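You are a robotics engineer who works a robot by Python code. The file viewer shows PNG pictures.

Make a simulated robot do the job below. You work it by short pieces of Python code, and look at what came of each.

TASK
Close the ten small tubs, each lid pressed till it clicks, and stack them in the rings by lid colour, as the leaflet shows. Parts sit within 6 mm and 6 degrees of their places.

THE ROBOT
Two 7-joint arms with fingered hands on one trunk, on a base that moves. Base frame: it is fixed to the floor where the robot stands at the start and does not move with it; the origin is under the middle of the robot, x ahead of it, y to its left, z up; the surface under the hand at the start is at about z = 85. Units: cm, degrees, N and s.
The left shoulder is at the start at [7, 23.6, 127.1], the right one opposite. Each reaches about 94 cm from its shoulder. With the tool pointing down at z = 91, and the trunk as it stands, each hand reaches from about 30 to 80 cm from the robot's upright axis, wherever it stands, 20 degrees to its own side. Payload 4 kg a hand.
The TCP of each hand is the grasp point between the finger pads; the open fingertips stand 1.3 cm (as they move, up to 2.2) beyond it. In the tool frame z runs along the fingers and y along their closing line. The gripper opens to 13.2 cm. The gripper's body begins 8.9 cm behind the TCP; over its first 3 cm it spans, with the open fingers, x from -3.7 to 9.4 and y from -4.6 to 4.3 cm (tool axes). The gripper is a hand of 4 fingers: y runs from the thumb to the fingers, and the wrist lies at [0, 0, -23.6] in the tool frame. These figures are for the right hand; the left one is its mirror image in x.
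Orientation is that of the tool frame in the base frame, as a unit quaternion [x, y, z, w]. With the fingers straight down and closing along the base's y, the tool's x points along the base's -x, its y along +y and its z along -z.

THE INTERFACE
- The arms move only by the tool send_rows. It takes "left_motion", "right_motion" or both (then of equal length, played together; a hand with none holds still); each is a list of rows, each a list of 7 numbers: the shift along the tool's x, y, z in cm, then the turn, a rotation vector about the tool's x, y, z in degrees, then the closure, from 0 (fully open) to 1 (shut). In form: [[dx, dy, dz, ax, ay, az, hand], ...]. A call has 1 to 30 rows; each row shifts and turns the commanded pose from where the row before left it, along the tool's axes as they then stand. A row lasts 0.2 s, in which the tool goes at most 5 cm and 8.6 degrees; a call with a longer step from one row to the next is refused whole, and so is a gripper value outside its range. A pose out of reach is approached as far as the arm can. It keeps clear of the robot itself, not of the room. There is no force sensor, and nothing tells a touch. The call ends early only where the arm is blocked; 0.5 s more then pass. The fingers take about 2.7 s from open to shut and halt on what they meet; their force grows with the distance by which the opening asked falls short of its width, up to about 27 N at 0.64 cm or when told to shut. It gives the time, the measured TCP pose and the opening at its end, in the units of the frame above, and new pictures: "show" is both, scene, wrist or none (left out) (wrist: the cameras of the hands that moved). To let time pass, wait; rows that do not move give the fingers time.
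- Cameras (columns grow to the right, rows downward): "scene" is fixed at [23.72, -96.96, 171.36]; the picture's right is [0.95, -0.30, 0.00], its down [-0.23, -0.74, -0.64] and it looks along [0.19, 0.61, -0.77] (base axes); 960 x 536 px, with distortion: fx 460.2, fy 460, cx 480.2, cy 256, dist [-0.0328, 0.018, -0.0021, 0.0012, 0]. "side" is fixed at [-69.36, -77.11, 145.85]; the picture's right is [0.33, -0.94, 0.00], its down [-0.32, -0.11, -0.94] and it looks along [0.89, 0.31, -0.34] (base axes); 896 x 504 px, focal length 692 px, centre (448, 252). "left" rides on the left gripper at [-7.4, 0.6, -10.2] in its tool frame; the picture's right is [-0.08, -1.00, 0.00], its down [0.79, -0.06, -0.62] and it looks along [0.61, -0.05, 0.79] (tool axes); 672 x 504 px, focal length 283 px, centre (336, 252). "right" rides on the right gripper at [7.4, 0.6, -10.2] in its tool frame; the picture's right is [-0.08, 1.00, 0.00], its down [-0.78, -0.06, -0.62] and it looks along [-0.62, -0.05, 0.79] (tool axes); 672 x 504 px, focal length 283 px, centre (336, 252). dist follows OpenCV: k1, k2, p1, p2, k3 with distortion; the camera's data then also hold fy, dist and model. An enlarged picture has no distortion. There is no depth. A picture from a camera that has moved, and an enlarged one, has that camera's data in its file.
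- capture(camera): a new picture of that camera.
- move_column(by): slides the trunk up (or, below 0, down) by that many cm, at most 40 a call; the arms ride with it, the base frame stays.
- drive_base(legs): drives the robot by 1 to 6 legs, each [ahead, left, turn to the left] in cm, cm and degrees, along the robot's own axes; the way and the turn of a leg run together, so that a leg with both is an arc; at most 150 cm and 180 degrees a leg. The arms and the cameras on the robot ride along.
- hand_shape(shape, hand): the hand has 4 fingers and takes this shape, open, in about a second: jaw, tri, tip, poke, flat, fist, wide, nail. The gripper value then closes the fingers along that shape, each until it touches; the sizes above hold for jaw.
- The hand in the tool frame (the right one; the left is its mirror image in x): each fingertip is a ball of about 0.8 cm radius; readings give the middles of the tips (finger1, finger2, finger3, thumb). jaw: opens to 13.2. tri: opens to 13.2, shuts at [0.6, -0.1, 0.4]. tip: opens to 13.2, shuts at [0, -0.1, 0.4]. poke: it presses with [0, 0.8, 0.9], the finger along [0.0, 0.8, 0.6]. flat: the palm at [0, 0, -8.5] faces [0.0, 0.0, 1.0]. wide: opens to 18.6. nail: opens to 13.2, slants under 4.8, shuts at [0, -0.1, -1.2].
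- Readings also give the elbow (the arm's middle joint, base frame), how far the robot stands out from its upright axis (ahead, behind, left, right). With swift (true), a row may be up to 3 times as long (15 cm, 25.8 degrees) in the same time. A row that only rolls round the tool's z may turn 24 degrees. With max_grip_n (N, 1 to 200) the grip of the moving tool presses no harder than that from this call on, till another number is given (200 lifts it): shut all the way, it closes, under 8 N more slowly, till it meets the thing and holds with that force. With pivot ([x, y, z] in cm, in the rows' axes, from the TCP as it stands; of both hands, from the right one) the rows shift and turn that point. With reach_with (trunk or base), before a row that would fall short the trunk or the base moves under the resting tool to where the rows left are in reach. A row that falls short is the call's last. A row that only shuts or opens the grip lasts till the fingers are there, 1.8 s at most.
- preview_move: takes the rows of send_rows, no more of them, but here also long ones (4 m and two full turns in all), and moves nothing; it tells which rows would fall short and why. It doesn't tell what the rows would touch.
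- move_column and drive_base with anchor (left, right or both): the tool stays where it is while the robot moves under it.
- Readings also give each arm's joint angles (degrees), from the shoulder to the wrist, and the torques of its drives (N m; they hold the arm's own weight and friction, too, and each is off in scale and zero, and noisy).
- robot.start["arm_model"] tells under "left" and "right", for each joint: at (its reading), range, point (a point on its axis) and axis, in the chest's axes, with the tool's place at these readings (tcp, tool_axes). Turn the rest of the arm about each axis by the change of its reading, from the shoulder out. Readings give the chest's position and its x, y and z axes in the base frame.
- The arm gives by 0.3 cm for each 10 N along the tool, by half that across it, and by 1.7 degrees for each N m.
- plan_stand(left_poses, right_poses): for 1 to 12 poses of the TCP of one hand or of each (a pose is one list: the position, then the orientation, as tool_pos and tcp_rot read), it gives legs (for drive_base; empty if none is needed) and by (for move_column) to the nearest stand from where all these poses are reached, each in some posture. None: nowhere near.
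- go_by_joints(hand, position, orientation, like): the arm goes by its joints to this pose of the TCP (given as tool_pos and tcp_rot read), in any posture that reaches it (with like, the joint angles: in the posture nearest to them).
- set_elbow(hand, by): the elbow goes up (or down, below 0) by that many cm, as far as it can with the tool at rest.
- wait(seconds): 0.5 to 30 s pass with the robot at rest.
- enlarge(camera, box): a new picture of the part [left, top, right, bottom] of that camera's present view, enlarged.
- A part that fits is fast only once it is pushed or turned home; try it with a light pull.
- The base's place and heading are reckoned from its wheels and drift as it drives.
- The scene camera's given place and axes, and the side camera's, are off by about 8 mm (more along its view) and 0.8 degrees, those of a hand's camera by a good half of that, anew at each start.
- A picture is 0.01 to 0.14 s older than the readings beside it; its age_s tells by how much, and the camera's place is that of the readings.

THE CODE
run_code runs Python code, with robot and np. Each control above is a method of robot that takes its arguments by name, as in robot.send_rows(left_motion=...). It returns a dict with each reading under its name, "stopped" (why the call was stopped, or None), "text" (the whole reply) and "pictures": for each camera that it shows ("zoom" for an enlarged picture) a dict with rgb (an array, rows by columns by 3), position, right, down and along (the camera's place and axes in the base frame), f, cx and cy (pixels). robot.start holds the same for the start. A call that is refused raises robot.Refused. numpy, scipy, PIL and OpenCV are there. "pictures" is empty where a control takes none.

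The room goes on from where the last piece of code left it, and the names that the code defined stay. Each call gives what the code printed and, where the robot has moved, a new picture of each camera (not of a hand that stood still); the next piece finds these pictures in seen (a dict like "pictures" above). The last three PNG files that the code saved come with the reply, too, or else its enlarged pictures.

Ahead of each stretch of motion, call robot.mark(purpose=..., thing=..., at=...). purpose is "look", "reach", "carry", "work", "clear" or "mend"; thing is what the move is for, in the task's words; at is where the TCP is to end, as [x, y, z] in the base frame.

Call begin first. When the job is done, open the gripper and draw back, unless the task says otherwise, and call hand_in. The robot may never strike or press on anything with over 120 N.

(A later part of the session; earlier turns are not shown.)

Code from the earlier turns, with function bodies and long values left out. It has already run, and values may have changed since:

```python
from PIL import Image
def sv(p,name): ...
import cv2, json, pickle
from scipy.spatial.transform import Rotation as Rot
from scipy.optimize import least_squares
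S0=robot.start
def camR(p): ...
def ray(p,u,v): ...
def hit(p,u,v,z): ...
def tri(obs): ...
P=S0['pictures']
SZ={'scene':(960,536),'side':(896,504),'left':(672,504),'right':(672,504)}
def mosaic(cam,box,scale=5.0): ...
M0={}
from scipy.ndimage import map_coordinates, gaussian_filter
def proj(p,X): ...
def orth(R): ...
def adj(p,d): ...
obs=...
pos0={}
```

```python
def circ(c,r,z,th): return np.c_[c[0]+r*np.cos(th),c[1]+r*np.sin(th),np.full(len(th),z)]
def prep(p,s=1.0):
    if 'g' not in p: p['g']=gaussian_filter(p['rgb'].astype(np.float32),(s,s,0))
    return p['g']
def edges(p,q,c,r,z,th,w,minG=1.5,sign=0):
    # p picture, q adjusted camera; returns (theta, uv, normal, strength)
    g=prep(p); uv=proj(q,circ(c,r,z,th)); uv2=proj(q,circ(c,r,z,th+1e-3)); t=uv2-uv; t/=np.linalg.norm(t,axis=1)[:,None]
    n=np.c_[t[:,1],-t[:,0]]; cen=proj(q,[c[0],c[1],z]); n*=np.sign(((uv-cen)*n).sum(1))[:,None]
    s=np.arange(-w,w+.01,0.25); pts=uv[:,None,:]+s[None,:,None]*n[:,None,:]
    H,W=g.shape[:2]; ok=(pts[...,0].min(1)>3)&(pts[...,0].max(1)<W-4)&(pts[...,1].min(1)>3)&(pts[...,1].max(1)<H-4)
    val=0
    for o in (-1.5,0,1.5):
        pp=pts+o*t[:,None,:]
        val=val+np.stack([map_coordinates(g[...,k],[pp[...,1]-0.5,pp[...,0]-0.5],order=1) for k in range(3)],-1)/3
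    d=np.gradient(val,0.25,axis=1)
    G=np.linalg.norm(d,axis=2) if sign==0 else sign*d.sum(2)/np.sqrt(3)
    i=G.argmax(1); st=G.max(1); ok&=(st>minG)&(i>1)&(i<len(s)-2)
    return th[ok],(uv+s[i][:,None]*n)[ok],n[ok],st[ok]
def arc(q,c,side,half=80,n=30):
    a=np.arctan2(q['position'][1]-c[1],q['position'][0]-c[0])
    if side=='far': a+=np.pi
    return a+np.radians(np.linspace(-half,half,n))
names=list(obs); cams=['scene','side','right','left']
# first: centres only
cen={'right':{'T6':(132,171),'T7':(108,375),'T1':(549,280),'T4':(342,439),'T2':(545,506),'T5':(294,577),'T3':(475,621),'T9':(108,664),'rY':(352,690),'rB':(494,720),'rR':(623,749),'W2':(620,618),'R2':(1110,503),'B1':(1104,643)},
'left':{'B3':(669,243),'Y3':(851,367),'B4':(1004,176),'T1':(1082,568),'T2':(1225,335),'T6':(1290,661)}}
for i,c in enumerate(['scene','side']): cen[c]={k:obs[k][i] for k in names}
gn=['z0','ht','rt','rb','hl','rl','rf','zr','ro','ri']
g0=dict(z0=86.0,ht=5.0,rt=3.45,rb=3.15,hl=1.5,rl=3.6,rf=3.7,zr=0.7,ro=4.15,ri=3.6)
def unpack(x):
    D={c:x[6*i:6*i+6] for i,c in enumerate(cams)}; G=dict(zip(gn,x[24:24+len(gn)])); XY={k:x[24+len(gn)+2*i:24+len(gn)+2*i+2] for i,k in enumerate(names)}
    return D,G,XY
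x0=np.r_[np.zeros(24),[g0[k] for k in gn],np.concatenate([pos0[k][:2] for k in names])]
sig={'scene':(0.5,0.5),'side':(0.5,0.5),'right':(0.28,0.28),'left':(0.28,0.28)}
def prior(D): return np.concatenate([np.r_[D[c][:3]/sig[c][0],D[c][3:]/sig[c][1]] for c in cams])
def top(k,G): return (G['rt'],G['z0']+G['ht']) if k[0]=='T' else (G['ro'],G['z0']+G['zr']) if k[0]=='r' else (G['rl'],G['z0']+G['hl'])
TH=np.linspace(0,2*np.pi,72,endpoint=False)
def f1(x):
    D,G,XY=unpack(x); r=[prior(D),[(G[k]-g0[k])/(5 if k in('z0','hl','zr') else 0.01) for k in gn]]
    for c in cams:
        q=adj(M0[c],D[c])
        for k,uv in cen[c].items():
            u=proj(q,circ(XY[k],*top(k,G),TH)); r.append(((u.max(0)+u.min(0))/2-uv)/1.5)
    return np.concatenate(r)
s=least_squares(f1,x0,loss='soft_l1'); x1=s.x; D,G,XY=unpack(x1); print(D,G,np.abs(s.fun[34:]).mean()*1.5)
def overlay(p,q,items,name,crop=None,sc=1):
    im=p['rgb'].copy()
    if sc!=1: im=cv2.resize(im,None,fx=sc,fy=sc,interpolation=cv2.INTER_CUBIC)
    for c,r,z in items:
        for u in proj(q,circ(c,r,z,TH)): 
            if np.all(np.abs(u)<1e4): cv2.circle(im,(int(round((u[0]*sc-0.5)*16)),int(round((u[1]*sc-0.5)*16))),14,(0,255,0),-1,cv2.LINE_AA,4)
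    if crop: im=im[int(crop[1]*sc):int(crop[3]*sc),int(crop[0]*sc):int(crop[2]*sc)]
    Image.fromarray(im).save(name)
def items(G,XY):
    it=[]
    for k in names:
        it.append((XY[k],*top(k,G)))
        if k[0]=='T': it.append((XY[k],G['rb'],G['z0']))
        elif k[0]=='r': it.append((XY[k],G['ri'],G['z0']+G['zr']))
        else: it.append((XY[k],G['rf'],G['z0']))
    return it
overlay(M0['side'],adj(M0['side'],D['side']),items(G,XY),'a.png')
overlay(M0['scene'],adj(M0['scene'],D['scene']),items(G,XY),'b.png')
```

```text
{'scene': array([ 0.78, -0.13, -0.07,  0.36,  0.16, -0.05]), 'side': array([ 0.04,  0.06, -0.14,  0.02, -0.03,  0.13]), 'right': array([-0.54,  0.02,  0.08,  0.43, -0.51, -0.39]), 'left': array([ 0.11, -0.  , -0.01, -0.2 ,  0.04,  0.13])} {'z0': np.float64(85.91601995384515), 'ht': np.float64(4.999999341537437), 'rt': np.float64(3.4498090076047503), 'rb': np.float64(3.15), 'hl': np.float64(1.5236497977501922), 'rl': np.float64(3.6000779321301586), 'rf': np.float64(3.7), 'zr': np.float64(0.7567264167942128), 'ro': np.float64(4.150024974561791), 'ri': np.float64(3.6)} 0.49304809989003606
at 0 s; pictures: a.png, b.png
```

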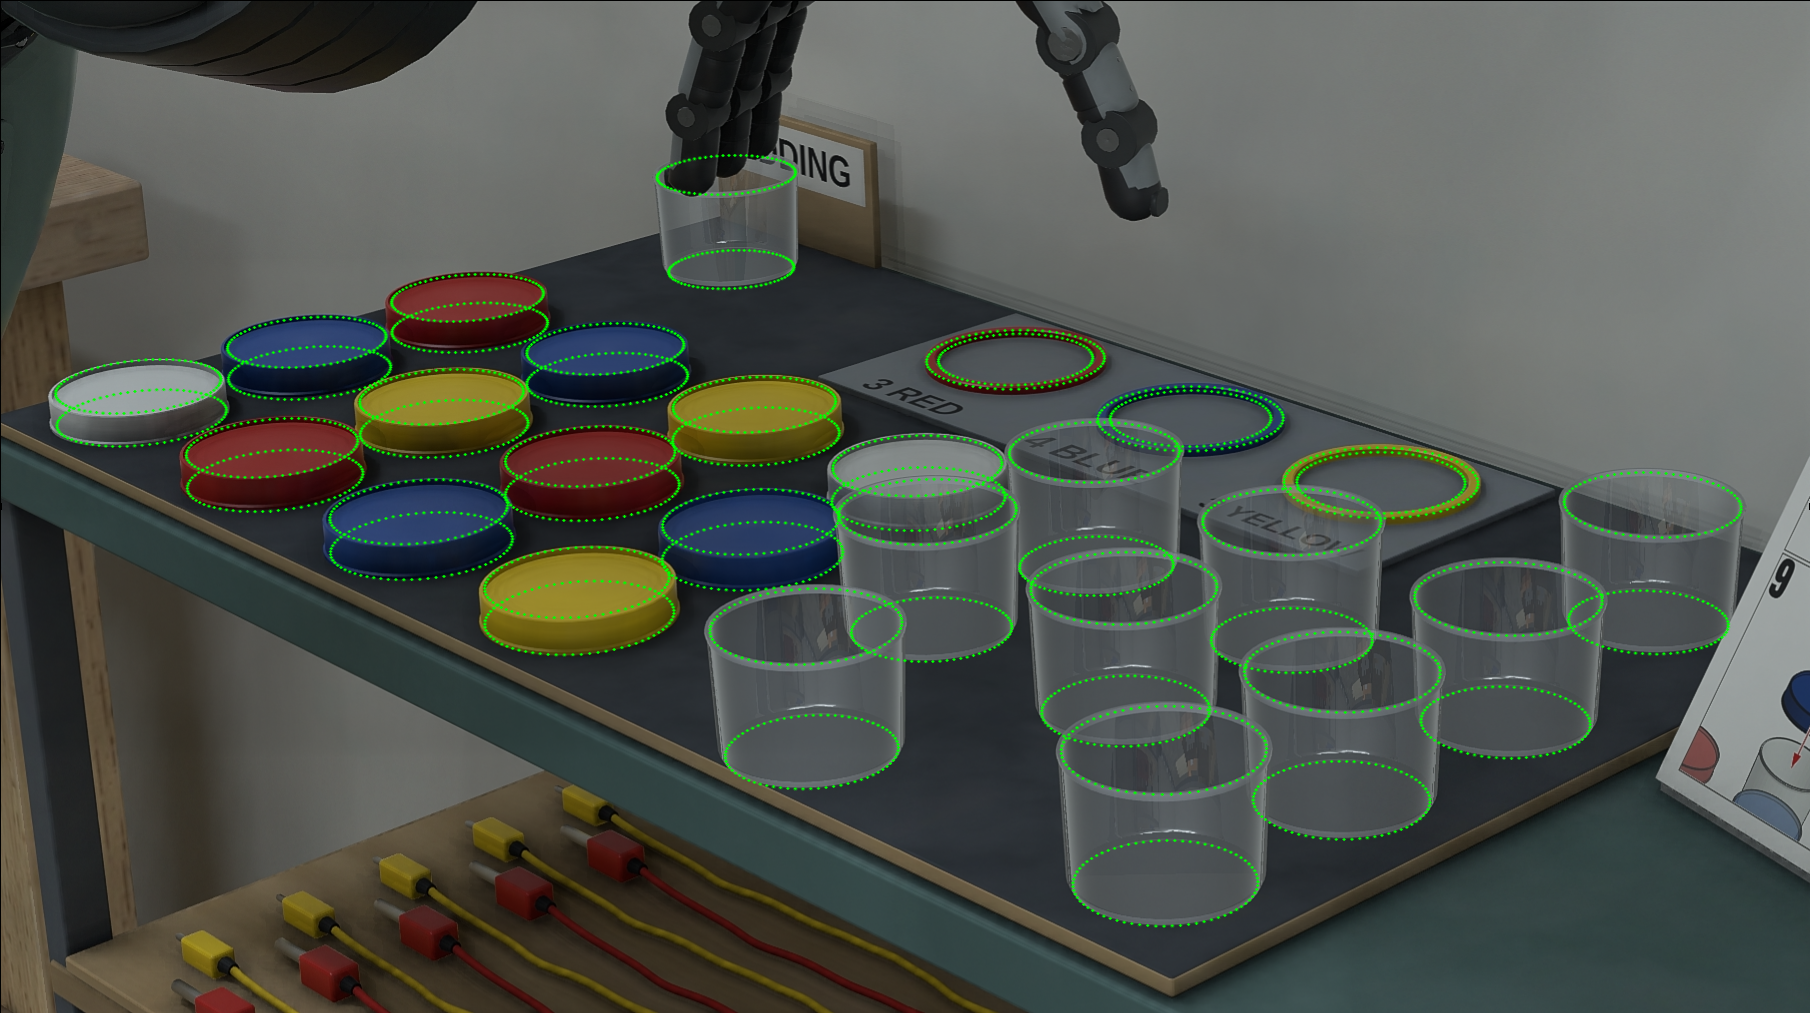

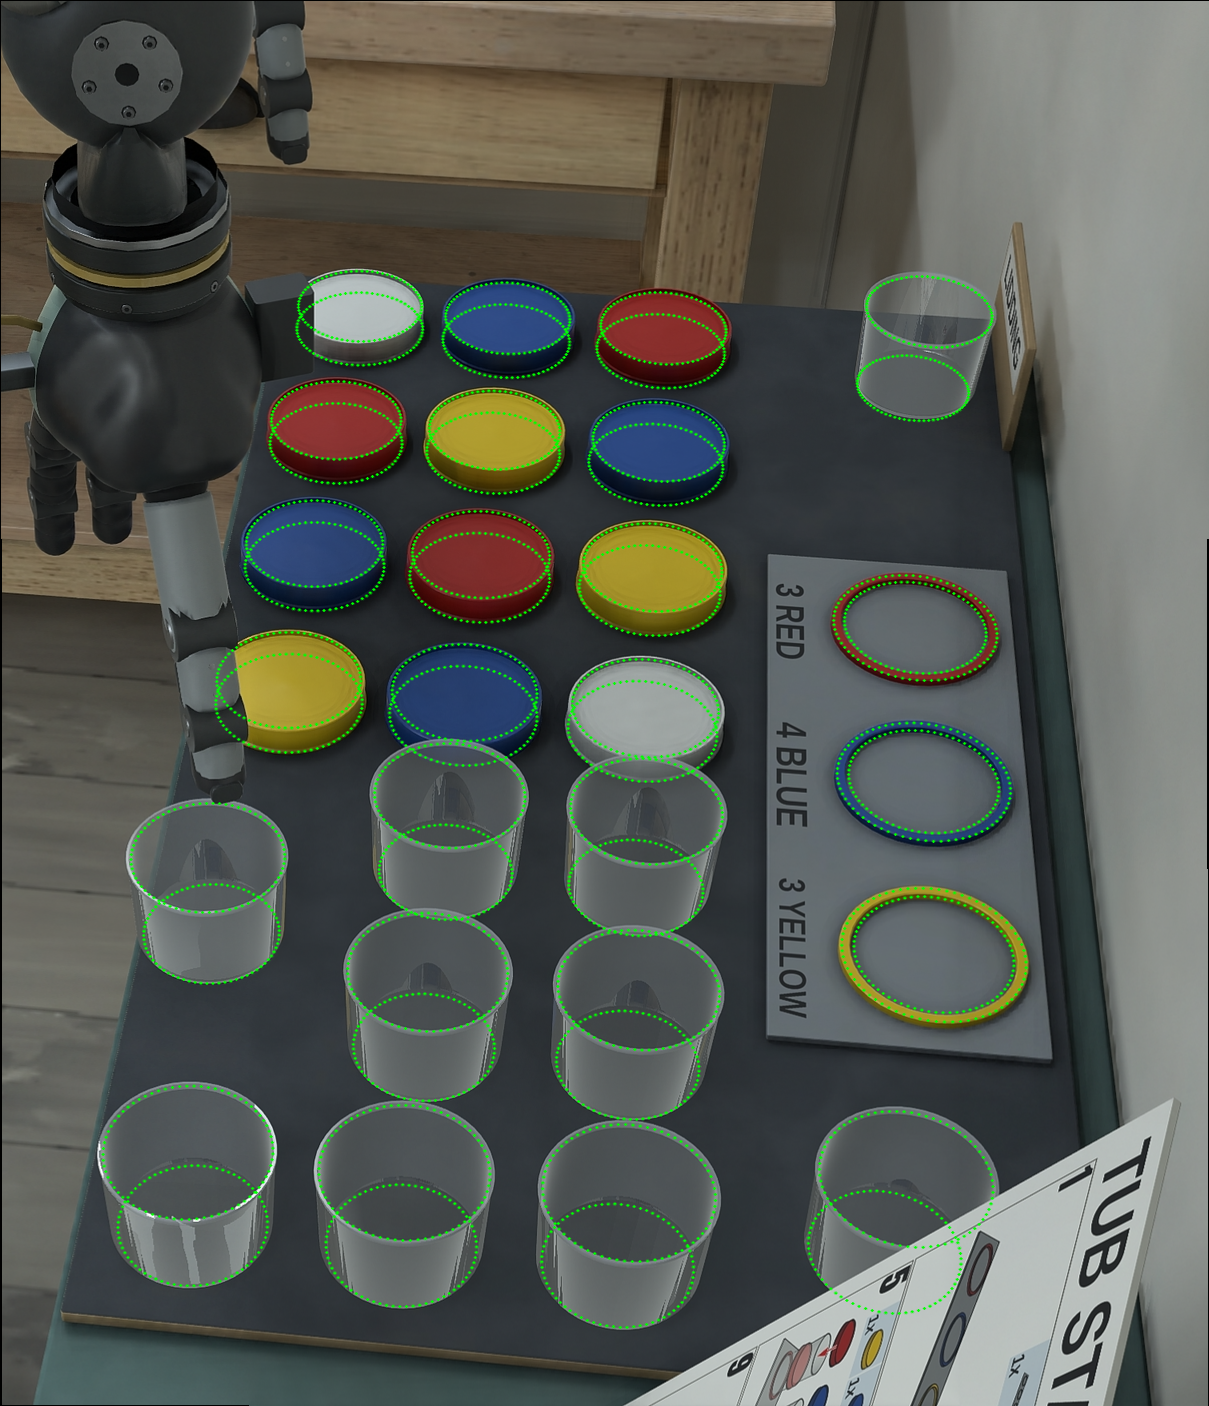

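```python
gn=['z0','ht','rt','rb','hl','rl','rf','zr','ro','ri','zb']
D,G_,XY=( {c:x1[6*i:6*i+6] for i,c in enumerate(cams)},None,{k:x1[34+2*i:36+2*i] for i,k in enumerate(names)})
g0=dict(z0=86.1,ht=4.8,rt=3.53,rb=3.3,hl=1.3,rl=3.72,rf=3.85,zr=0.55,ro=4.2,ri=3.65,zb=0.1)
x=np.r_[x1[:24],[g0[k] for k in gn],x1[34:]]
vis={'scene':[k for k in names],'side':names,'right':['T6','T7','T1','T4','T2','T5','T3','T9','T8','rY','rB','rR','W2','R2','B1'],'left':['B3','Y3','B4','T1','T2','T6','R2','R3','W2']}
def feats(k,G):
    if k[0]=='T': return [('far',G['rt'],G['z0']+G['ht'],-1,100),('near',G['rb'],G['z0']+G['zb'],-1,60)]
    if k[0]=='r': return [('far',G['ro'],G['z0']+G['zr'],0,90),('near',G['ri'],G['z0']+G['zr'],0,90)]
    return [('far',G['rl'],G['z0']+G['hl'],0,80),('near',G['rf'],G['z0'],0,70)]
for it,w in enumerate([4,3,2.5]):
    D,G,XY=unpack(x); E=[]
    for c in cams:
        q=adj(M0[c],D[c])
        for k in vis[c]:
            for j,(sd,r,z,sg,hf) in enumerate(feats(k,G)):
                th,uv,n,st=edges(M0[c],q,XY[k],r,z,arc(q,XY[k],sd,hf,24),w,sign=sg)
                if len(th)>3: E.append((c,k,j,th,uv,n))
    def f2(x):
        D,G,XY=unpack(x); Q={c:adj(M0[c],D[c]) for c in cams}; r=[prior(D),[(G[k]-g0[k])/1.0 for k in gn]]
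        for c,k,j,th,uv,n in E:
            _,rr,z,_,_=feats(k,G)[j]; r.append(((proj(Q[c],circ(XY[k],rr,z,th))-uv)*n).sum(1)/1.5)
        return np.concatenate(r)
    s=least_squares(f2,x,loss='soft_l1',f_scale=0.5,max_nfev=15); x=s.x
    D,G,XY=unpack(x); print(np.median(np.abs(s.fun[35:]))*1.5,{k:round(float(v),2) for k,v in G.items()})
print(D); xBA=x.copy()
for k in names: print(k,XY[k])
# fingertips check
def tips(r,h): return np.array(r[h+'_tool_pos'])+Rot.from_quat(r[h+'_tcp_rot']).apply(np.array(r[h+'_fingertips']))
def drawtips(p,q,pts,name,rad=0.8,crop=None):
    im=p['rgb'].copy()
    for X in pts:
        u=proj(q,X)[0]; d=(X-q['position'])@q['along']
        cv2.circle(im,(int((u[0]-.5)*16),int((u[1]-.5)*16)),int(16*rad*q['f']/d),(0,255,0),1,cv2.LINE_AA,4)
    if crop: im=cv2.resize(im[crop[1]:crop[3],crop[0]:crop[2]],None,fx=2,fy=2,interpolation=cv2.INTER_CUBIC)
    Image.fromarray(im).save(name)
pts=np.r_[tips(S0,'right'),tips(S0,'left')]
drawtips(M0['side'],adj(M0['side'],D['side']),pts,'a.png',crop=(600,0,1250,300))
drawtips(M0['scene'],adj(M0['scene'],D['scene']),pts,'b.png',crop=(0,50,400,850))
```

```text
0.532185192617183 {'z0': 86.07, 'ht': 4.9, 'rt': 3.64, 'rb': 3.32, 'hl': 1.34, 'rl': 3.79, 'rf': 3.88, 'zr': 0.54, 'ro': 4.28, 'ri': 3.71, 'zb': 0.01}
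0.4460713987521573 {'z0': 86.06, 'ht': 4.93, 'rt': 3.64, 'rb': 3.32, 'hl': 1.33, 'rl': 3.8, 'rf': 3.91, 'zr': 0.48, 'ro': 4.29, 'ri': 3.71, 'zb': -0.0}
0.4390435133974127 {'z0': 86.06, 'ht': 4.93, 'rt': 3.64, 'rb': 3.32, 'hl': 1.33, 'rl': 3.8, 'rf': 3.91, 'zr': 0.46, 'ro': 4.29, 'ri': 3.72, 'zb': -0.01}
{'scene': array([ 0.67, -0.1 , -0.32,  0.44,  0.17, -0.17]), 'side': array([-0.02,  0.04, -0.07,  0.05,  0.01,  0.11]), 'right': array([-0.59,  0.03,  0.06,  0.35, -0.42, -0.39]), 'left': array([ 0.08, -0.01,  0.04, -0.08, -0.  ,  0.31])}
T1 [ 44.08 -19.27]
T2 [ 55.76 -18.81]
T3 [ 63.99 -22.52]
T4 [ 51.22 -28.83]
T5 [ 59.44 -32.56]
T6 [ 38.63 -35.22]
T7 [ 46.67 -38.87]
T8 [ 54.89 -42.6 ]
T9 [ 65.76 -45.32]
T10 [94.36  9.54]
W1 [65.97 24.98]
B1 [73.92 21.19]
R1 [82.16 17.49]
R2 [61.36 14.89]
Y1 [69.45 11.29]
B2 [77.57  7.48]
B3 [56.8   4.84]
R3 [64.84  1.19]
Y2 [73.11 -2.48]
Y3 [52.3  -5.15]
B4 [60.34 -8.78]
W2 [ 68.54 -12.47]
rR [ 84.48 -10.21]
rB [ 79.71 -20.73]
rY [ 74.97 -31.22]
at 0 s; pictures: a.png, b.png
```

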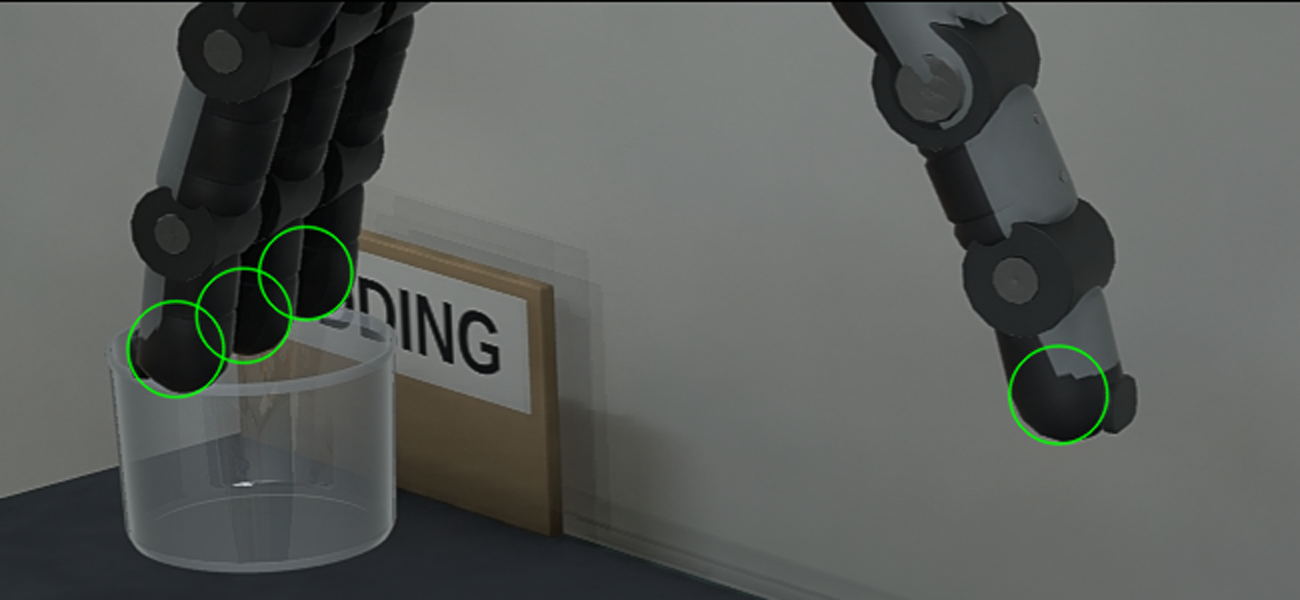

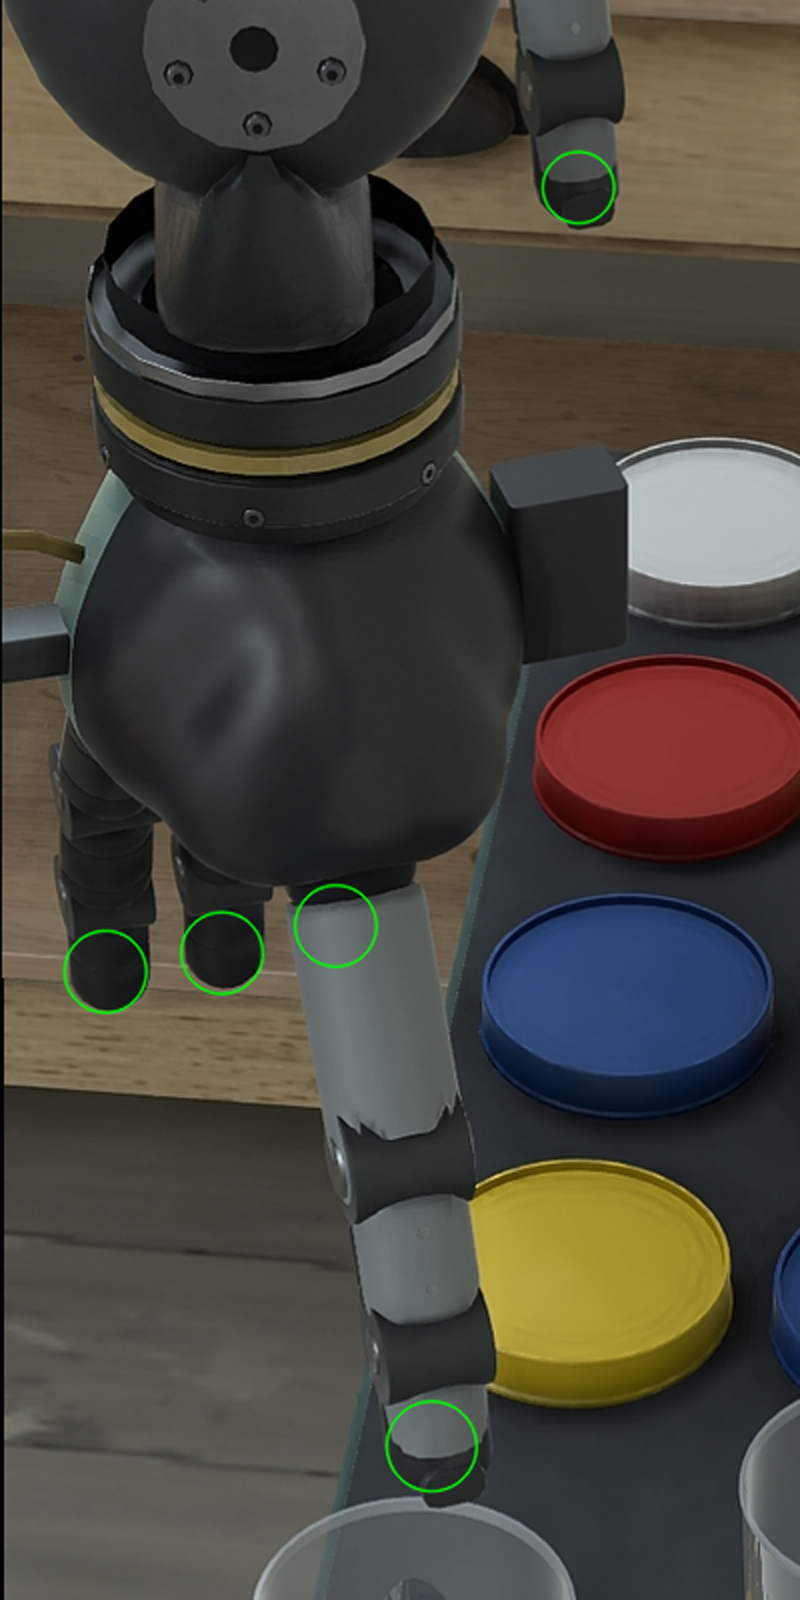

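```python
DD={c:D[c].copy() for c in cams}; XY={k:v.copy() for k,v in XY.items()}
d=XY['rR']-XY['rY']; HD=-np.degrees(np.arctan2(d[0],d[1])); print(HD)
nv=np.array([np.cos(np.radians(HD)),np.sin(np.radians(HD)),0]); tv=np.array([-nv[1],nv[0],0])
def NT(X): 
    X=np.array(X,float); return np.r_[X[:2]@nv[:2],X[:2]@tv[:2],X[2:]]
def W(n,t,z): return n*nv+t*tv+np.array([0,0,z])
for k in names: print(k,NT(XY[k]))
sc=adj(P['scene'],DD['scene']); sd=adj(P['side'],DD['side']); ms=adj(M0['scene'],DD['scene']); md=adj(M0['side'],DD['side']); ml=adj(M0['left'],DD['left']); mr=adj(M0['right'],DD['right'])
for nm,o in [('leaf TL',[(ms,1176,1099),(sd,583,185)]),('leaf BL',[(sc,539,315),(md,1657,777)]),('leaf TR',[(sc,577,524),(sd,775,245)]),('leaf BR',[(sc,463,515),(sd,686,425)]),
  ('sign top near',[(ms,1027,347),(md,870,142)]),('sign bot near',[(ms,1004,447),(md,874,266)]),('mat corner',[(ms,62,1313),(md,1172,982)]),('plate corner',[(ms,1052,1056),(md,1558,489)]),('plate c2',[(ms,768,554),(md,819,376)]),
  ('switch',[(sc,745,372),(sd,738,131)])]:
    X,e=tri(o); print(nm,NT(X),np.round(e,2))
print('table back',NT(hit(ms,1110,1075,85.4)),NT(hit(ms,1040,440,85.4)),NT(hit(sc,658,530,85.4)))
print('sign far top',NT(hit(ms,1016,223,93.0)))
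for z in (0,8,12,16): print('base front',z,hit(ml,530,357,z),hit(ml,665,375,z),hit(ml,743,497,z),hit(ml,417,465,z))
print('bench',[NT(hit(sc,577,66,z)) for z in (75,85,90)], NT(tri([(ms,830,30),(md,143,180)])[0]))
Image.fromarray(robot.enlarge(camera='side',box=[180,230,620,504])['pictures']['zoom']['rgb']).save('a.png')
Image.fromarray(robot.enlarge(camera='scene',box=[250,220,520,480])['pictures']['zoom']['rgb']).save('b.png')
```

```text
-24.355513951720354
T1 [48.1   0.63]
T2 [58.56  5.86]
T3 [67.58  5.87]
T4 [58.55 -5.14]
T5 [67.58 -5.15]
T6 [ 49.72 -16.15]
T7 [ 58.54 -16.16]
T8 [ 67.57 -16.17]
T9 [ 78.59 -14.17]
T10 [82.03 47.61]
W1 [49.8  49.96]
B1 [58.6  49.78]
R1 [67.63 49.82]
R2 [49.76 38.86]
Y1 [58.62 38.93]
B2 [67.58 38.8 ]
B3 [49.75 27.83]
R3 [58.57 27.82]
Y2 [67.63 27.89]
Y3 [49.76 16.88]
B4 [58.59 16.89]
W2 [67.59 16.91]
rR [81.17 25.54]
rB [81.16 13.99]
rY [81.17  2.47]
leaf TL [ 82.66 -26.73 111.56] [0. 0.]
leaf BL [ 68.17 -22.77  85.66] [0.07 0.07]
leaf TR [ 71.69 -67.32 111.7 ] [0.07 0.07]
leaf BR [ 57.16 -63.5   85.97] [0.03 0.03]
sign top near [86.58 41.82 92.74] [0.03 0.03]
sign bot near [86.74 42.09 86.13] [0.02 0.02]
mat corner [ 45.05 -21.14  85.83] [0. 0.]
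plate corner [86.11 -3.21 86.5 ] [0.09 0.09]
plate c2 [73.69 30.79 86.41] [0. 0.]
switch [ 88.01 -53.15 124.76] [0.1 0.1]
table back [88.88 -2.95 85.4 ] [89.   43.98 85.4 ] [ 89.01 -61.92  85.4 ]
sign far top [86.67 53.52 93.  ]
base front 0 [24.82  9.5   0.  ] [ 23.73 -13.82   0.  ] [  2.04 -33.21   0.  ] [ 3.49 29.01  0.  ]
base front 8 [27.28  9.59  8.  ] [ 26.27 -12.2    8.  ] [  5.99 -30.32   8.  ] [ 7.35 27.83  8.  ]
base front 12 [28.51  9.64 12.  ] [ 27.53 -11.39  12.  ] [  7.97 -28.87  12.  ] [ 9.28 27.24 12.  ]
base front 16 [29.74  9.69 16.  ] [ 28.8  -10.58  16.  ] [  9.94 -27.43  16.  ] [11.21 26.65 16.  ]
bench [array([ 80.26, 108.7 ,  75.  ]), array([78.38, 89.22, 85.  ]), array([77.45, 79.48, 90.  ])] [78.91 99.68 80.28]
at 0 s; pictures: a.png, b.png
```

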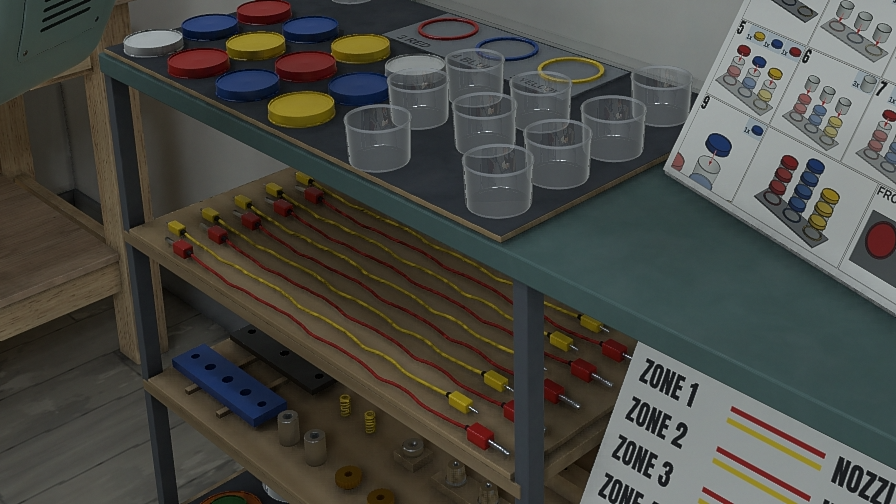

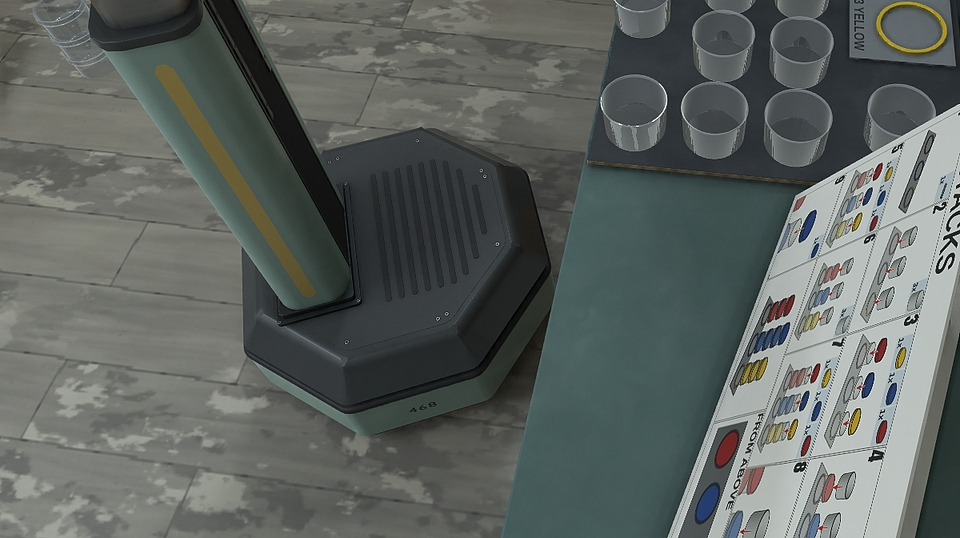

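```python
AM=S0['arm_model']
def fk(h,q,pts=False):
    m=AM[h]; R=np.eye(3); t=np.zeros(3); out=[]
    for i in range(7):
        a=np.array(m['axis'][i]); a=a/np.linalg.norm(a); p=np.array(m['point'][i]); out.append(R@p+t)
        Ri=Rot.from_rotvec(a*np.radians(q[i]-m['at'][i])).as_matrix()
        t=t+R@(p-Ri@p); R=R@Ri
    X=R@np.array(m['tcp'])+t; Rt=R@orth(np.array(m['tool_axes']).T)
    return (X,Rt,np.array(out)) if pts else (X,Rt)
def Rdown(yaw): return (Rot.from_euler('z',yaw,degrees=True)*Rot.from_quat([0,1,0,0])).as_matrix()
def ik(h,X,Rt,q0,wq=0.002):
    lo,hi=np.array(AM[h]['range']).T
    def f(q):
        x,r=fk(h,q); return np.r_[x-X,np.degrees(Rot.from_matrix(r@Rt.T).as_rotvec())*0.5,wq*(q-q0)]
    s=least_squares(f,np.clip(q0,lo+1.1,hi-1.1),bounds=(lo+1,hi-1)); return s.x,np.linalg.norm(s.fun[:6])
for h in ('left','right'):
    q=np.array(AM[h]['at'],float); rs=[]
    for e in (2,10,20,30,40,50,60,80):
        q[3]=e; x,r,p=fk(h,q,True); rs.append((e,round(float(np.linalg.norm(p[5]-p[1])),1)))
    print(h,rs)
qL=np.array(AM['left']['at'],float)
for n0,t0,zc in [(14,14,127),(14,14,120)]:
  print('stand',n0,t0,zc)
  for h,yaw,q0,ks in [('left',180,np.r_[qL[:6],75],['rR','rB','rY','T10','T2','R2','B4','R1']),('right',0,np.array([120,20,110,80,50,40,0.]),['rR','rB','rY','T9','T6','T1','Y1','Y3'])]:
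    for k in ks:
        for z in ([89,112] if k[0]=='r' else [88]):
            nt=NT(XY[k]); q,e=ik(h,np.array([nt[0]-n0,nt[1]-t0,z-zc]),Rdown(yaw),q0); print(h,k,z,q.round(0),round(e,2),fk(h,q,True)[2][3].round(0))
```

```text
left [(2, 66.8), (10, 67.0), (20, 66.8), (30, 66.1), (40, 64.9), (50, 63.2), (60, 61.0), (80, 55.3)]
right [(2, 67.9), (10, 68.1), (20, 67.9), (30, 67.1), (40, 65.9), (50, 64.1), (60, 61.9), (80, 56.1)]
stand 14 14 127
left rR 89 [ 102.    0. -144.   56.  -47.   38.   65.] 0.0 [41. 22.  5.]
left rR 112 [ 124.   -2. -146.   55.  -60.   59.   56.] 0.0 [37. 20. 17.]
left rB 89 [  95.  -17. -146.   35.  -52.   47.   66.] 0.01 [39. 12.  0.]
left rB 112 [ 118.  -18. -146.   38.  -67.   66.   56.] 0.66 [37. 11. 13.]
left rY 89 [  97.  -22. -145.   39.  -42.   45.   81.] 3.96 [38.  9.  1.]
left rY 112 [ 122.  -22. -146.   44.  -42.   65.   86.] 3.74 [35.  9. 14.]
left T10 88 [ 100.   20. -146.   52.  -50.   38.   41.] 0.0 [40. 34.  3.]
left T2 88 [ 106.   -9. -124.   92.  -53.   15.  101.] 0.0 [40. 16.  8.]
left R2 88 [ 119.   43. -146.  134.  -50.   -7.   78.] 0.0 [31. 46. 11.]
left B4 88 [ 109.    7. -128.  107.  -51.    9.   96.] 0.0 [40. 25.  9.]
left R1 88 [ 114.   42. -146.   95.  -50.   15.   49.] 0.0 [32. 46.  9.]
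right rR 89 [ 80. -22. 146.   3.  59.  52. 171.] 5.44 [ 38. -12.  -8.]
right rR 112 [109. -22. 146.  23.  80.  40. 171.] 11.03 [ 39. -12.   8.]
right rB 89 [ 88. -22. 141.  19.  65.  47. 171.] 0.01 [ 39. -12.  -3.]
right rB 112 [115. -22. 146.  35.  82.  46. 171.] 3.72 [ 37. -12.  12.]
right rY 89 [101. -22. 146.  53.  51.  38. 141.] 0.28 [ 39. -12.   4.]
right rY 112 [119. -17. 146.  45.  79.  52. 162.] 0.01 [ 37. -15.  14.]
right T9 88 [106. -11. 146.  69.  43.  32. 116.] 0.0 [ 40. -19.   7.]
right T6 88 [120. -22. 146. 133.  40.  -5.  85.] 0.0 [ 36. -12.  14.]
right T1 88 [117. -22. 146. 138.  57. -11.  79.] 11.22 [ 37. -12.  13.]
right Y1 88 [ 71. -22. 146.   3.  73.  36. 171.] 21.32 [ 37. -12. -13.]
right Y3 88 [110. -22. 146. 131.  72. -11.  80.] 22.76 [ 38. -12.   9.]
stand 14 14 120
left rR 89 [ 110.    1. -143.   60.  -50.   42.   64.] 0.0 [40. 22. 10.]
left rR 112 [ 124.   -7. -146.   40.  -81.   66.   36.] 0.77 [36. 18. 17.]
left rB 89 [ 105.  -15. -146.   44.  -50.   51.   70.] 0.0 [39. 13.  6.]
left rB 112 [ 125.  -16. -146.   41.  -66.   70.   57.] 2.08 [35. 12. 17.]
left rY 89 [ 105.  -22. -146.   43.  -41.   51.   84.] 3.49 [38.  9.  6.]
left rY 112 [ 127.  -22. -146.   43.  -43.   71.   85.] 4.54 [33.  9. 17.]
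left T10 88 [ 108.   21. -146.   55.  -55.   41.   39.] 0.0 [39. 34.  8.]
left T2 88 [ 114.   -7. -119.   96.  -56.   21.  102.] 0.0 [38. 17. 13.]
left R2 88 [ 131.   45. -144.  139.  -55.    3.   81.] 0.0 [28. 47. 15.]
left B4 88 [ 117.    9. -124.  110.  -54.   16.   98.] 0.0 [38. 27. 14.]
left R1 88 [ 124.   43. -146.   98.  -56.   20.   49.] 0.0 [30. 46. 13.]
right rR 89 [ 88. -22. 146.   7.  66.  49. 171.] 7.37 [ 39. -12.  -4.]
right rR 112 [116. -22. 146.  27.  83.  38. 171.] 12.36 [ 37. -12.  12.]
right rB 89 [ 97. -22. 146.  24.  70.  50. 171.] 0.69 [ 40. -12.   1.]
right rB 112 [122. -22. 146.  38.  83.  46. 171.] 5.42 [ 36. -12.  16.]
right rY 89 [108. -22. 146.  55.  58.  41. 144.] 0.49 [ 39. -12.   8.]
right rY 112 [126. -18. 146.  46.  83.  52. 164.] 1.8 [ 35. -15.  18.]
right T9 88 [114. -12. 146.  73.  46.  36. 116.] 0.0 [ 39. -18.  12.]
right T6 88 [134. -22. 146. 138.  38.   6.  82.] 0.0 [ 32. -12.  21.]
right T1 88 [131. -22. 146. 143.  55.   1.  79.] 11.21 [ 33. -12.  20.]
right Y1 88 [ 78. -22. 146.   3.  79.  34. 171.] 23.42 [ 38. -12.  -9.]
right Y3 88 [124. -22. 146. 143.  71.  -6.  75.] 22.73 [ 35. -12.  16.]
at 0 s; pictures: none, as the robot has not moved
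```

```python
rng=np.random.default_rng(0)
def margin(h,q):
    lo,hi=np.array(AM[h]['range']).T; return np.minimum(q-lo,hi-q)
def ikm(h,X,Rt,q0):
    lo,hi=np.array(AM[h]['range']).T; mid=(lo+hi)/2; hw=(hi-lo)/2
    def f(q):
        x,r=fk(h,q); return np.r_[x-X,np.degrees(Rot.from_matrix(r@Rt.T).as_rotvec())*0.5,0.1*((q-mid)/hw)**3]
    s=least_squares(f,np.clip(q0,lo+1.1,hi-1.1),bounds=(lo+1,hi-1),max_nfev=60); return s.x,np.linalg.norm(s.fun[:6])
def sols(h,X,Rt,n=10):
    lo,hi=np.array(AM[h]['range']).T; out=[]
    for i in range(n):
        q,e=ikm(h,X,Rt,rng.uniform(lo,hi))
        if e<0.2 and all(np.abs(q-o).max()>15 for o in out): out.append(q)
    return out
import time; t_=time.time()
for h,yaw,ks in [('right',0,['rB','rY','T6','T1','Y1']),('left',180,['rB','R2','T2'])]:
    for k in ks:
        nt=NT(XY[k]); X=np.array([nt[0]-14,nt[1]-14,(100 if k[0]=='r' else 88)-127])
        for q in sols(h,X,Rdown(yaw),8): print(h,k,q.round(0),margin(h,q).min().round(0),fk(h,q,True)[2][3].round(0))
print(time.time()-t_)
def pose(k,z,yaw): return list(np.r_[XY[k],z])+list(Rot.from_matrix(Rdown(HD+yaw)).as_quat())
r=robot.plan_stand(left_poses=[pose(k,z,180) for k,z in [('rR',89),('rR',108),('rB',89),('rB',114),('T10',89),('T2',89),('R2',88),('B1',88)]],right_poses=[pose(k,z,0) for k,z in [('rY',89),('rY',108),('rB',89),('rB',114),('T9',89),('T6',89),('T1',89),('Y1',88),('Y3',88)]]); print(r['text'])
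r=robot.plan_stand(left_poses=[pose(k,z,180) for k,z in [('rR',89),('rR',108),('rY',89),('rY',108),('rB',114),('T10',89),('T9',89),('T6',89),('T1',89),('R2',88),('B1',88)]]); print(r['text'])
```

```text
right rB [ 107.  -15. -142.   41.  -59.   53.   63.] 5.0 [ 39. -13.   8.]
right T6 [120. -22. 146. 133.  40.  -5.  85.] 1.0 [ 36. -12.  14.]
right T6 [  99.   65. -118.  131.  -72.  -10.   63.] 12.0 [ 24. -54.   1.]
right T1 [ 102.   30. -121.  133.  -64.   -9.   98.] 11.0 [ 38. -38.   5.]
left rB [ 107.  -15. -143.   41.  -59.   53.   64.] 4.0 [39. 13.  8.]
left R2 [ 101.   54. -121.  133.  -69.  -10.   75.] 11.0 [29. 50.  3.]
left R2 [-61. 138.  33. 134. -49.  -7.  78.] 5.0 [31. 46. 11.]
left T2 [  99.   -5. -115.   90.  -64.    9.   95.] 18.0 [41. 17.  4.]
12.636301040649414
legs: None
by: None
legs: [[15.0, 0.0, 0.0], [0.0, 0.0, -60.0]]
by: 0.0
at 0 s; pictures: scene, side
```

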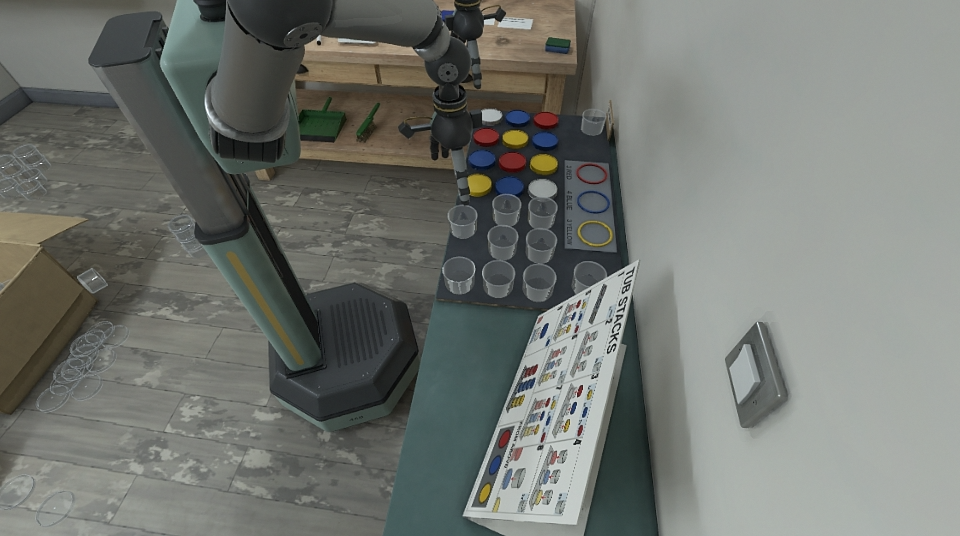

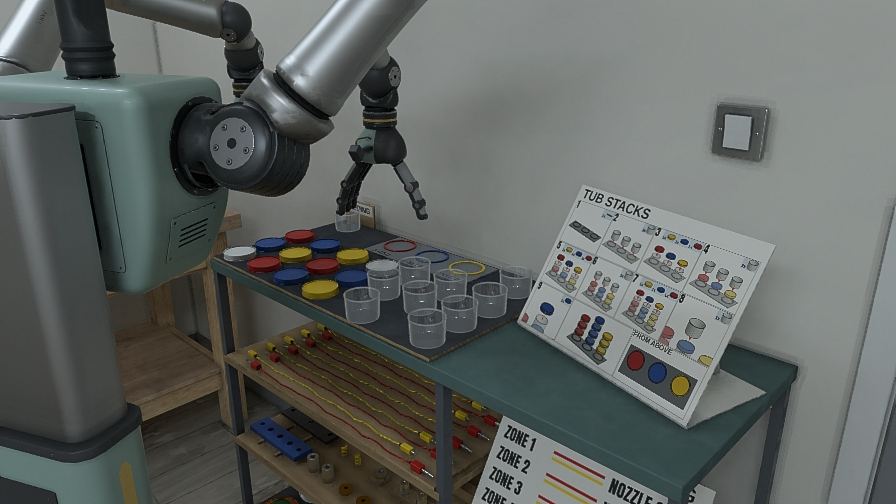

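```python
ntp={k:NT(XY[k]) for k in names}
req=[('rR',89),('rR',112),('rY',89),('rY',112),('rB',118),('T10',90),('T9',90),('T6',90),('T1',90),('T1',100),('Y3',88),('Y3',100),('B3',88),('B3',100),('R2',88),('B1',88)]
def evalstand(n0,t0,a,zc,verbose=False):
    Rz=Rot.from_euler('z',-a,degrees=True).as_matrix(); worst=[]
    for k,z in req:
        X=Rz@np.array([ntp[k][0]-n0,ntp[k][1]-t0,z-zc])
        q,e=ikm('left',X,Rdown(180-a),np.array([105,20,-125,90,-55,20,70.]))
        m=margin('left',q); m[3]=min(144-q[3],q[3]-30); worst.append(m.min()-10*e)
        if verbose: print(k,z,q.round(0),round(e,2),fk('left',q,True)[2][3].round(0))
    return min(worst),req[int(np.argmin(worst))]
t_=time.time()
for a in (-15,-25,-35):
    for t0 in (-8,-3,2):
        for zc in (127,135):
            print(a,t0,zc,evalstand(12,t0,a,zc))
print(time.time()-t_)
```

```text
-15 -8 127 (np.float64(-86.29609862678281), ('B3', 100))
-15 -8 135 (np.float64(-31.107327819911326), ('T10', 90))
-15 -3 127 (np.float64(-45.819051835559925), ('B3', 100))
-15 -3 135 (np.float64(-12.731272761029555), ('B3', 100))
-15 2 127 (np.float64(-14.110278570409974), ('B3', 100))
-15 2 135 (np.float64(-20.319385332234027), ('T9', 90))
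-25 -8 127 (np.float64(-154.59440562265803), ('B3', 100))
-25 -8 135 (np.float64(-20.15003615467487), ('T1', 100))
-25 -3 127 (np.float64(-114.17172424716475), ('B3', 100))
-25 -3 135 (np.float64(-24.858597593313693), ('Y3', 100))
-25 2 127 (np.float64(-76.02143132889147), ('B3', 100))
-25 2 135 (np.float64(-22.8019440815497), ('Y3', 100))
-35 -8 127 (np.float64(-131.9465262317554), ('Y3', 100))
-35 -8 135 (np.float64(-66.69001410379938), ('rR', 112))
-35 -3 127 (np.float64(-175.1095852335128), ('B3', 100))
-35 -3 135 (np.float64(-52.641605853354136), ('rR', 112))
-35 2 127 (np.float64(-138.88736635527488), ('B3', 100))
-35 2 135 (np.float64(-46.2574042234679), ('Y3', 100))
60.910542488098145
at 0 s; pictures: none, as the robot has not moved
```

```python
def skew(a): return np.array([[0,-a[2],a[1]],[a[2],0,-a[0]],[-a[1],a[0],0]])
PRE={h:([np.array(a)/np.linalg.norm(a) for a in AM[h]['axis']],[np.array(p) for p in AM[h]['point']],np.array(AM[h]['at']),np.array(AM[h]['tcp']),orth(np.array(AM[h]['tool_axes']).T)) for h in AM}
KK={h:[(skew(a),skew(a)@skew(a)) for a in PRE[h][0]] for h in AM}
I3=np.eye(3)
def fkj(h,q):
    ax,pt,at,tc,ta=PRE[h]; R=I3; t=np.zeros(3); A=np.empty((7,3)); Pp=np.empty((7,3)); d=np.radians(q-at); s=np.sin(d); c=1-np.cos(d)
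    for i in range(7):
        A[i]=R@ax[i]; Pp[i]=R@pt[i]+t; R=R@(I3+s[i]*KK[h][i][0]+c[i]*KK[h][i][1]); t=Pp[i]-R@pt[i]
    X=R@tc+t
    return X,R@ta,np.r_[np.cross(A,X-Pp).T*np.pi/180,A.T*0.5],Pp
def ikf(h,X,Rt,q0,n=40):
    lo,hi=np.array(AM[h]['range']).T; q=np.array(q0,float)
    for i in range(n):
        x,r,J,_=fkj(h,q); M=Rt@r.T; e=np.r_[X-x,np.degrees(np.array([M[2,1]-M[1,2],M[0,2]-M[2,0],M[1,0]-M[0,1]])/2)*0.5]
        Ji=J.T@np.linalg.inv(J@J.T+0.002*np.eye(6))
        g=np.exp(-(q-lo).clip(-10,None)/10)-np.exp(-(hi-q).clip(-10,None)/10); g[3]=0
        N=np.eye(7)-np.linalg.pinv(J)@J
        dq=Ji@e; dq*=min(1,15/np.abs(dq).max()); q=q+dq+(N@(g*12) if i<n-4 else 0); q[3]=max(q[3],12)
    return q,np.linalg.norm(e)
def marg(X,a):
    q,e=ikf('left',X,Rdown(180-a),[105,20,-125,90,-55,20,70.],25)
    m=margin('left',q); m[3]=min(144-q[3],q[3]-25); return (m.min() if e<0.3 else -20),q,int(m.argmin())
t_=time.time()
for dz in (-47,-39,-27,-17):
    print('dz',dz,' y=',list(range(-20,71,10)))
    for x_ in range(25,76,5):
        print(x_,' '.join('%4d/%d'%(m,j+1) for m,_,j in [marg(np.array([x_,y_,dz]),-20) for y_ in range(-20,71,10)]))
print(time.time()-t_)
```

```text
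dz -47  y= [-20, -10, 0, 10, 20, 30, 40, 50, 60, 70]
25   -3/2    8/2   20/5   10/4    4/4    5/4   12/4   23/5   21/5   22/3
30   -2/2   10/2   22/5   16/4   11/4   12/4   18/4   23/5   22/5   23/3
35   -1/2   12/2   23/5   23/3   18/4   19/4   23/5   23/5   23/5   24/3
40   -1/2   13/2   23/5   24/3   23/3   23/3   23/5   23/5   24/5   24/3
45   -4/2   13/2   24/5   24/3   24/3   24/3   24/5   24/5   24/3   20/4
50  -12/2   10/2   24/5   25/3   24/3   24/3   24/3   24/3   24/3   -6/4
55  -20/3    5/2   23/2   25/3   24/3   24/3   24/3   24/3   17/4  -20/3
60  -20/3   -4/2   17/2   24/3   24/3   24/3   23/3   22/3  -10/4  -20/3
65  -20/3  -20/3    0/4   19/4   22/3   22/3   16/4   -8/4  -20/3  -20/3
70  -20/3  -20/3  -20/3  -11/3   -4/4   -5/4  -12/3  -20/3  -20/3  -20/3
75  -20/3  -20/3  -20/3  -20/3  -20/3  -20/3  -20/3  -20/3  -20/3  -20/3
dz -39  y= [-20, -10, 0, 10, 20, 30, 40, 50, 60, 70]
25   -4/2    7/2   12/4    0/4   -6/4   -5/4    3/4    9/5   10/5    9/5
30   -2/2   11/2   18/4    7/4    1/4    2/4    6/5    5/5    6/5    6/5
35   -1/2   13/2   23/5   14/4    9/4   10/4   10/5    7/5    6/5    8/5
40    0/2   14/2   23/5   23/5   18/4   17/5   13/5   10/5   10/5   12/5
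45   -2/2   14/2   23/5   23/5   21/5   18/5   15/5   13/5   13/5   14/5
50   -7/2   12/2   23/5   23/5   21/5   19/5   17/5   16/5   15/5    6/4
55  -14/2    8/2   22/5   23/5   22/5   20/5   18/5   17/5   16/5  -13/4
60  -32/3    0/2   20/2   22/5   21/5   20/5   19/5   18/5   -3/4  -20/3
65  -20/3  -17/3   10/2   20/5   20/5   20/5   18/5    1/4  -20/3  -20/3
70  -20/3  -20/3  -19/3    0/4    8/4    6/4   -3/4  -23/3  -20/3  -20/3
75  -20/3  -20/3  -20/3  -20/3  -24/3  -25/3  -20/3  -20/3  -20/3  -20/3
dz -27  y= [-20, -10, 0, 10, 20, 30, 40, 50, 60, 70]
25   -2/2   11/2    5/4   -8/4  -16/4  -15/4  -11/5    7/5    9/5    5/5
30    0/2   14/2   11/4    0/4   -7/4   -6/4  -13/5   -9/5   -3/5  -12/5
35    0/2   16/2   19/4    8/4    2/4    3/4   -5/5  -15/5  -15/5  -14/5
40    0/2   16/2   23/5   17/4   12/4   10/5    1/5   -6/5   -9/5   -5/5
45   -1/2   15/2   23/5   22/5   18/5   12/5    5/5    0/5   -1/5    0/5
50   -5/2   13/2   22/5   21/5   18/5   13/5    8/5    5/5    3/5    2/5
55  -11/2    9/2   21/5   20/5   18/5   14/5   10/5    7/5    5/5  -20/3
60  -15/2    2/2   19/5   19/5   17/5   15/5   11/5    8/5    1/4  -20/3
65  -20/3   -7/3   12/2   17/5   16/5   14/5   11/5    7/5  -26/3  -20/3
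70  -20/3  -20/3  -11/3    6/3   12/3   10/3   -3/3  -24/3  -20/3  -20/3
75  -20/3  -20/3  -20/3  -24/3  -19/3  -22/3  -30/3  -20/3  -20/3  -20/3
dz -17  y= [-20, -10, 0, 10, 20, 30, 40, 50, 60, 70]
25    2/2   17/7    6/4   -7/4  -14/4  -14/4  -32/5  -29/5  -14/5  -30/5
30    3/2   19/2   12/4    0/4   -5/4   -4/4  -24/5  -35/5  -36/5  -36/5
35    3/2   19/2   19/4    9/4    3/4    4/5  -11/5  -28/5  -32/5  -26/5
40    1/2   18/2   23/5   18/4   13/4    7/5   -3/5  -14/5  -19/5  -14/5
45    0/2   16/2   22/5   20/5   16/5    8/5    0/5   -5/5   -8/5   -8/5
50   -5/2   13/2   21/5   20/5   16/5   10/5    3/5   -1/5   -4/5  -21/3
55  -10/2    8/2   20/5   19/5   15/5   10/5    5/5    1/5   -2/5  -38/3
60  -13/2    0/2   18/5   17/5   14/5   10/5    6/5    1/5  -23/3  -20/3
65  -20/3   -9/3    8/3   13/3   12/3    9/5    4/5  -15/3  -37/3  -20/3
70  -20/3  -20/3  -15/3   -5/3    0/3   -4/3  -19/3  -34/3  -20/3  -20/3
75  -20/3  -20/3  -20/3  -27/3  -25/3  -28/3  -35/3  -20/3  -20/3  -20/3
6.170839309692383
at 0 s; pictures: none, as the robot has not moved
```

```python
def mg(n0,t0,a,zc,k,z):
    Rz=Rot.from_euler('z',-a,degrees=True).as_matrix()
    return marg(Rz@np.array([ntp[k][0]-n0,ntp[k][1]-t0,z-zc]),a)
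reqA=[('rR',89),('rY',89),('T10',91),('T9',91),('T9',100)]
reqB=[('rR',89),('rY',89),('rR',112),('rY',112),('rB',118),('T6',91),('T8',91),('T1',91),('T1',98),('Y3',88),('Y3',95),('B3',88),('B3',95),('R2',88),('R2',95),('B1',88),('R1',88)]
t_=time.time(); res=[]
for n0 in (10,12.5):
  for a in (-15,-22,-30):
    for t0 in (-4,0,4):
        row=[]
        for zc in (127,133,139,145):
            A=min((mg(n0,t0,a,zc,k,z)[0],k) for k,z in reqA); B=min((mg(n0,t0,a,zc,k,z)[0],k) for k,z in reqB)
            row.append('%d: %3d %-3s|%3d %-3s'%(zc,*A,*B))
        print(n0,a,t0,'  '.join(row))
print(time.time()-t_)
```

```text
10 -15 -4 127: -10 T10| -6 B3   133: -13 T10|  4 B3   139: -20 T10|  9 rB   145: -20 T10| -8 rY 
10 -15 0 127:  -5 T9 | -1 B3   133: -13 T9 |  4 R2   139: -30 T9 | -1 rY   145: -20 T10|-10 rY 
10 -15 4 127: -21 T9 | -5 R2   133: -34 T9 |  3 R2   139: -25 T9 | -5 rY   145: -27 rY |-27 rY 
10 -22 -4 127:  -7 T10| -2 Y3   133: -11 T10|  2 rR   139: -20 T10|  6 rR   145: -20 T10| 10 rB 
10 -22 0 127:   7 T10| -4 B3   133:   1 T10|  2 Y3   139:  -8 T10|  8 rR   145: -21 T9 |  4 rY 
10 -22 4 127:   1 T9 | -5 B3   133:  -6 T9 |  3 B3   139: -20 T9 |  9 rR   145: -20 T9 | -7 rY 
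10 -30 -4 127:  -4 T10| -8 rR   133:  -5 T10| -4 rR   139: -12 T10|  0 rR   145: -20 T10|  6 rB 
10 -30 0 127:   9 T10| -7 Y3   133:  12 T10| -1 rR   139:   5 T10|  2 rR   145: -10 T10|  8 rB 
10 -30 4 127:   9 T10| -6 Y3   133:  14 T9 | -1 Y3   139:   0 T9 |  4 rR   145:  -8 T9 |  9 rR 
12.5 -15 -4 127:  -2 T10| -6 B3   133:  -7 T10|  2 Y3   139: -13 T10|  9 Y3   145: -20 T10|  9 rY 
12.5 -15 0 127:   9 T9 | -3 B3   133:   1 T9 |  2 Y3   139:  -9 T9 |  9 Y3   145: -20 T9 | -2 rY 
12.5 -15 4 127:  -6 T9 | -2 R2   133: -15 T9 |  2 B3   139: -33 T9 |  8 rY   145: -22 T9 | -7 rY 
12.5 -22 -4 127:   9 T10| -7 Y3   133:   4 T10| -1 Y3   139:  -5 T10|  5 Y3   145: -13 T10| 10 rB 
12.5 -22 0 127:  11 T10| -7 Y3   133:  18 T9 | -1 Y3   139:   8 T9 |  5 Y3   145:  -6 T9 | 12 rB 
12.5 -22 4 127:  11 T10| -6 B3   133:   4 T9 | -1 B3   139:  -3 T9 |  5 B3   145: -25 T9 | 11 rY 
12.5 -30 -4 127:   8 T10|-11 Y3   133:  12 T10| -6 rR   139:   7 T10| -1 rR   145:  -5 T10|  5 rR 
12.5 -30 0 127:   7 T10|-12 Y3   133:  18 T10| -6 Y3   139:  19 T10|  0 rR   145:   9 T10|  6 rR 
12.5 -30 4 127:   7 T10|-11 Y3   133:  17 T10| -5 Y3   139:  16 T9 |  2 Y3   145:  -2 T9 |  8 rR 
27.06552028656006
at 0 s; pictures: none, as the robot has not moved
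```

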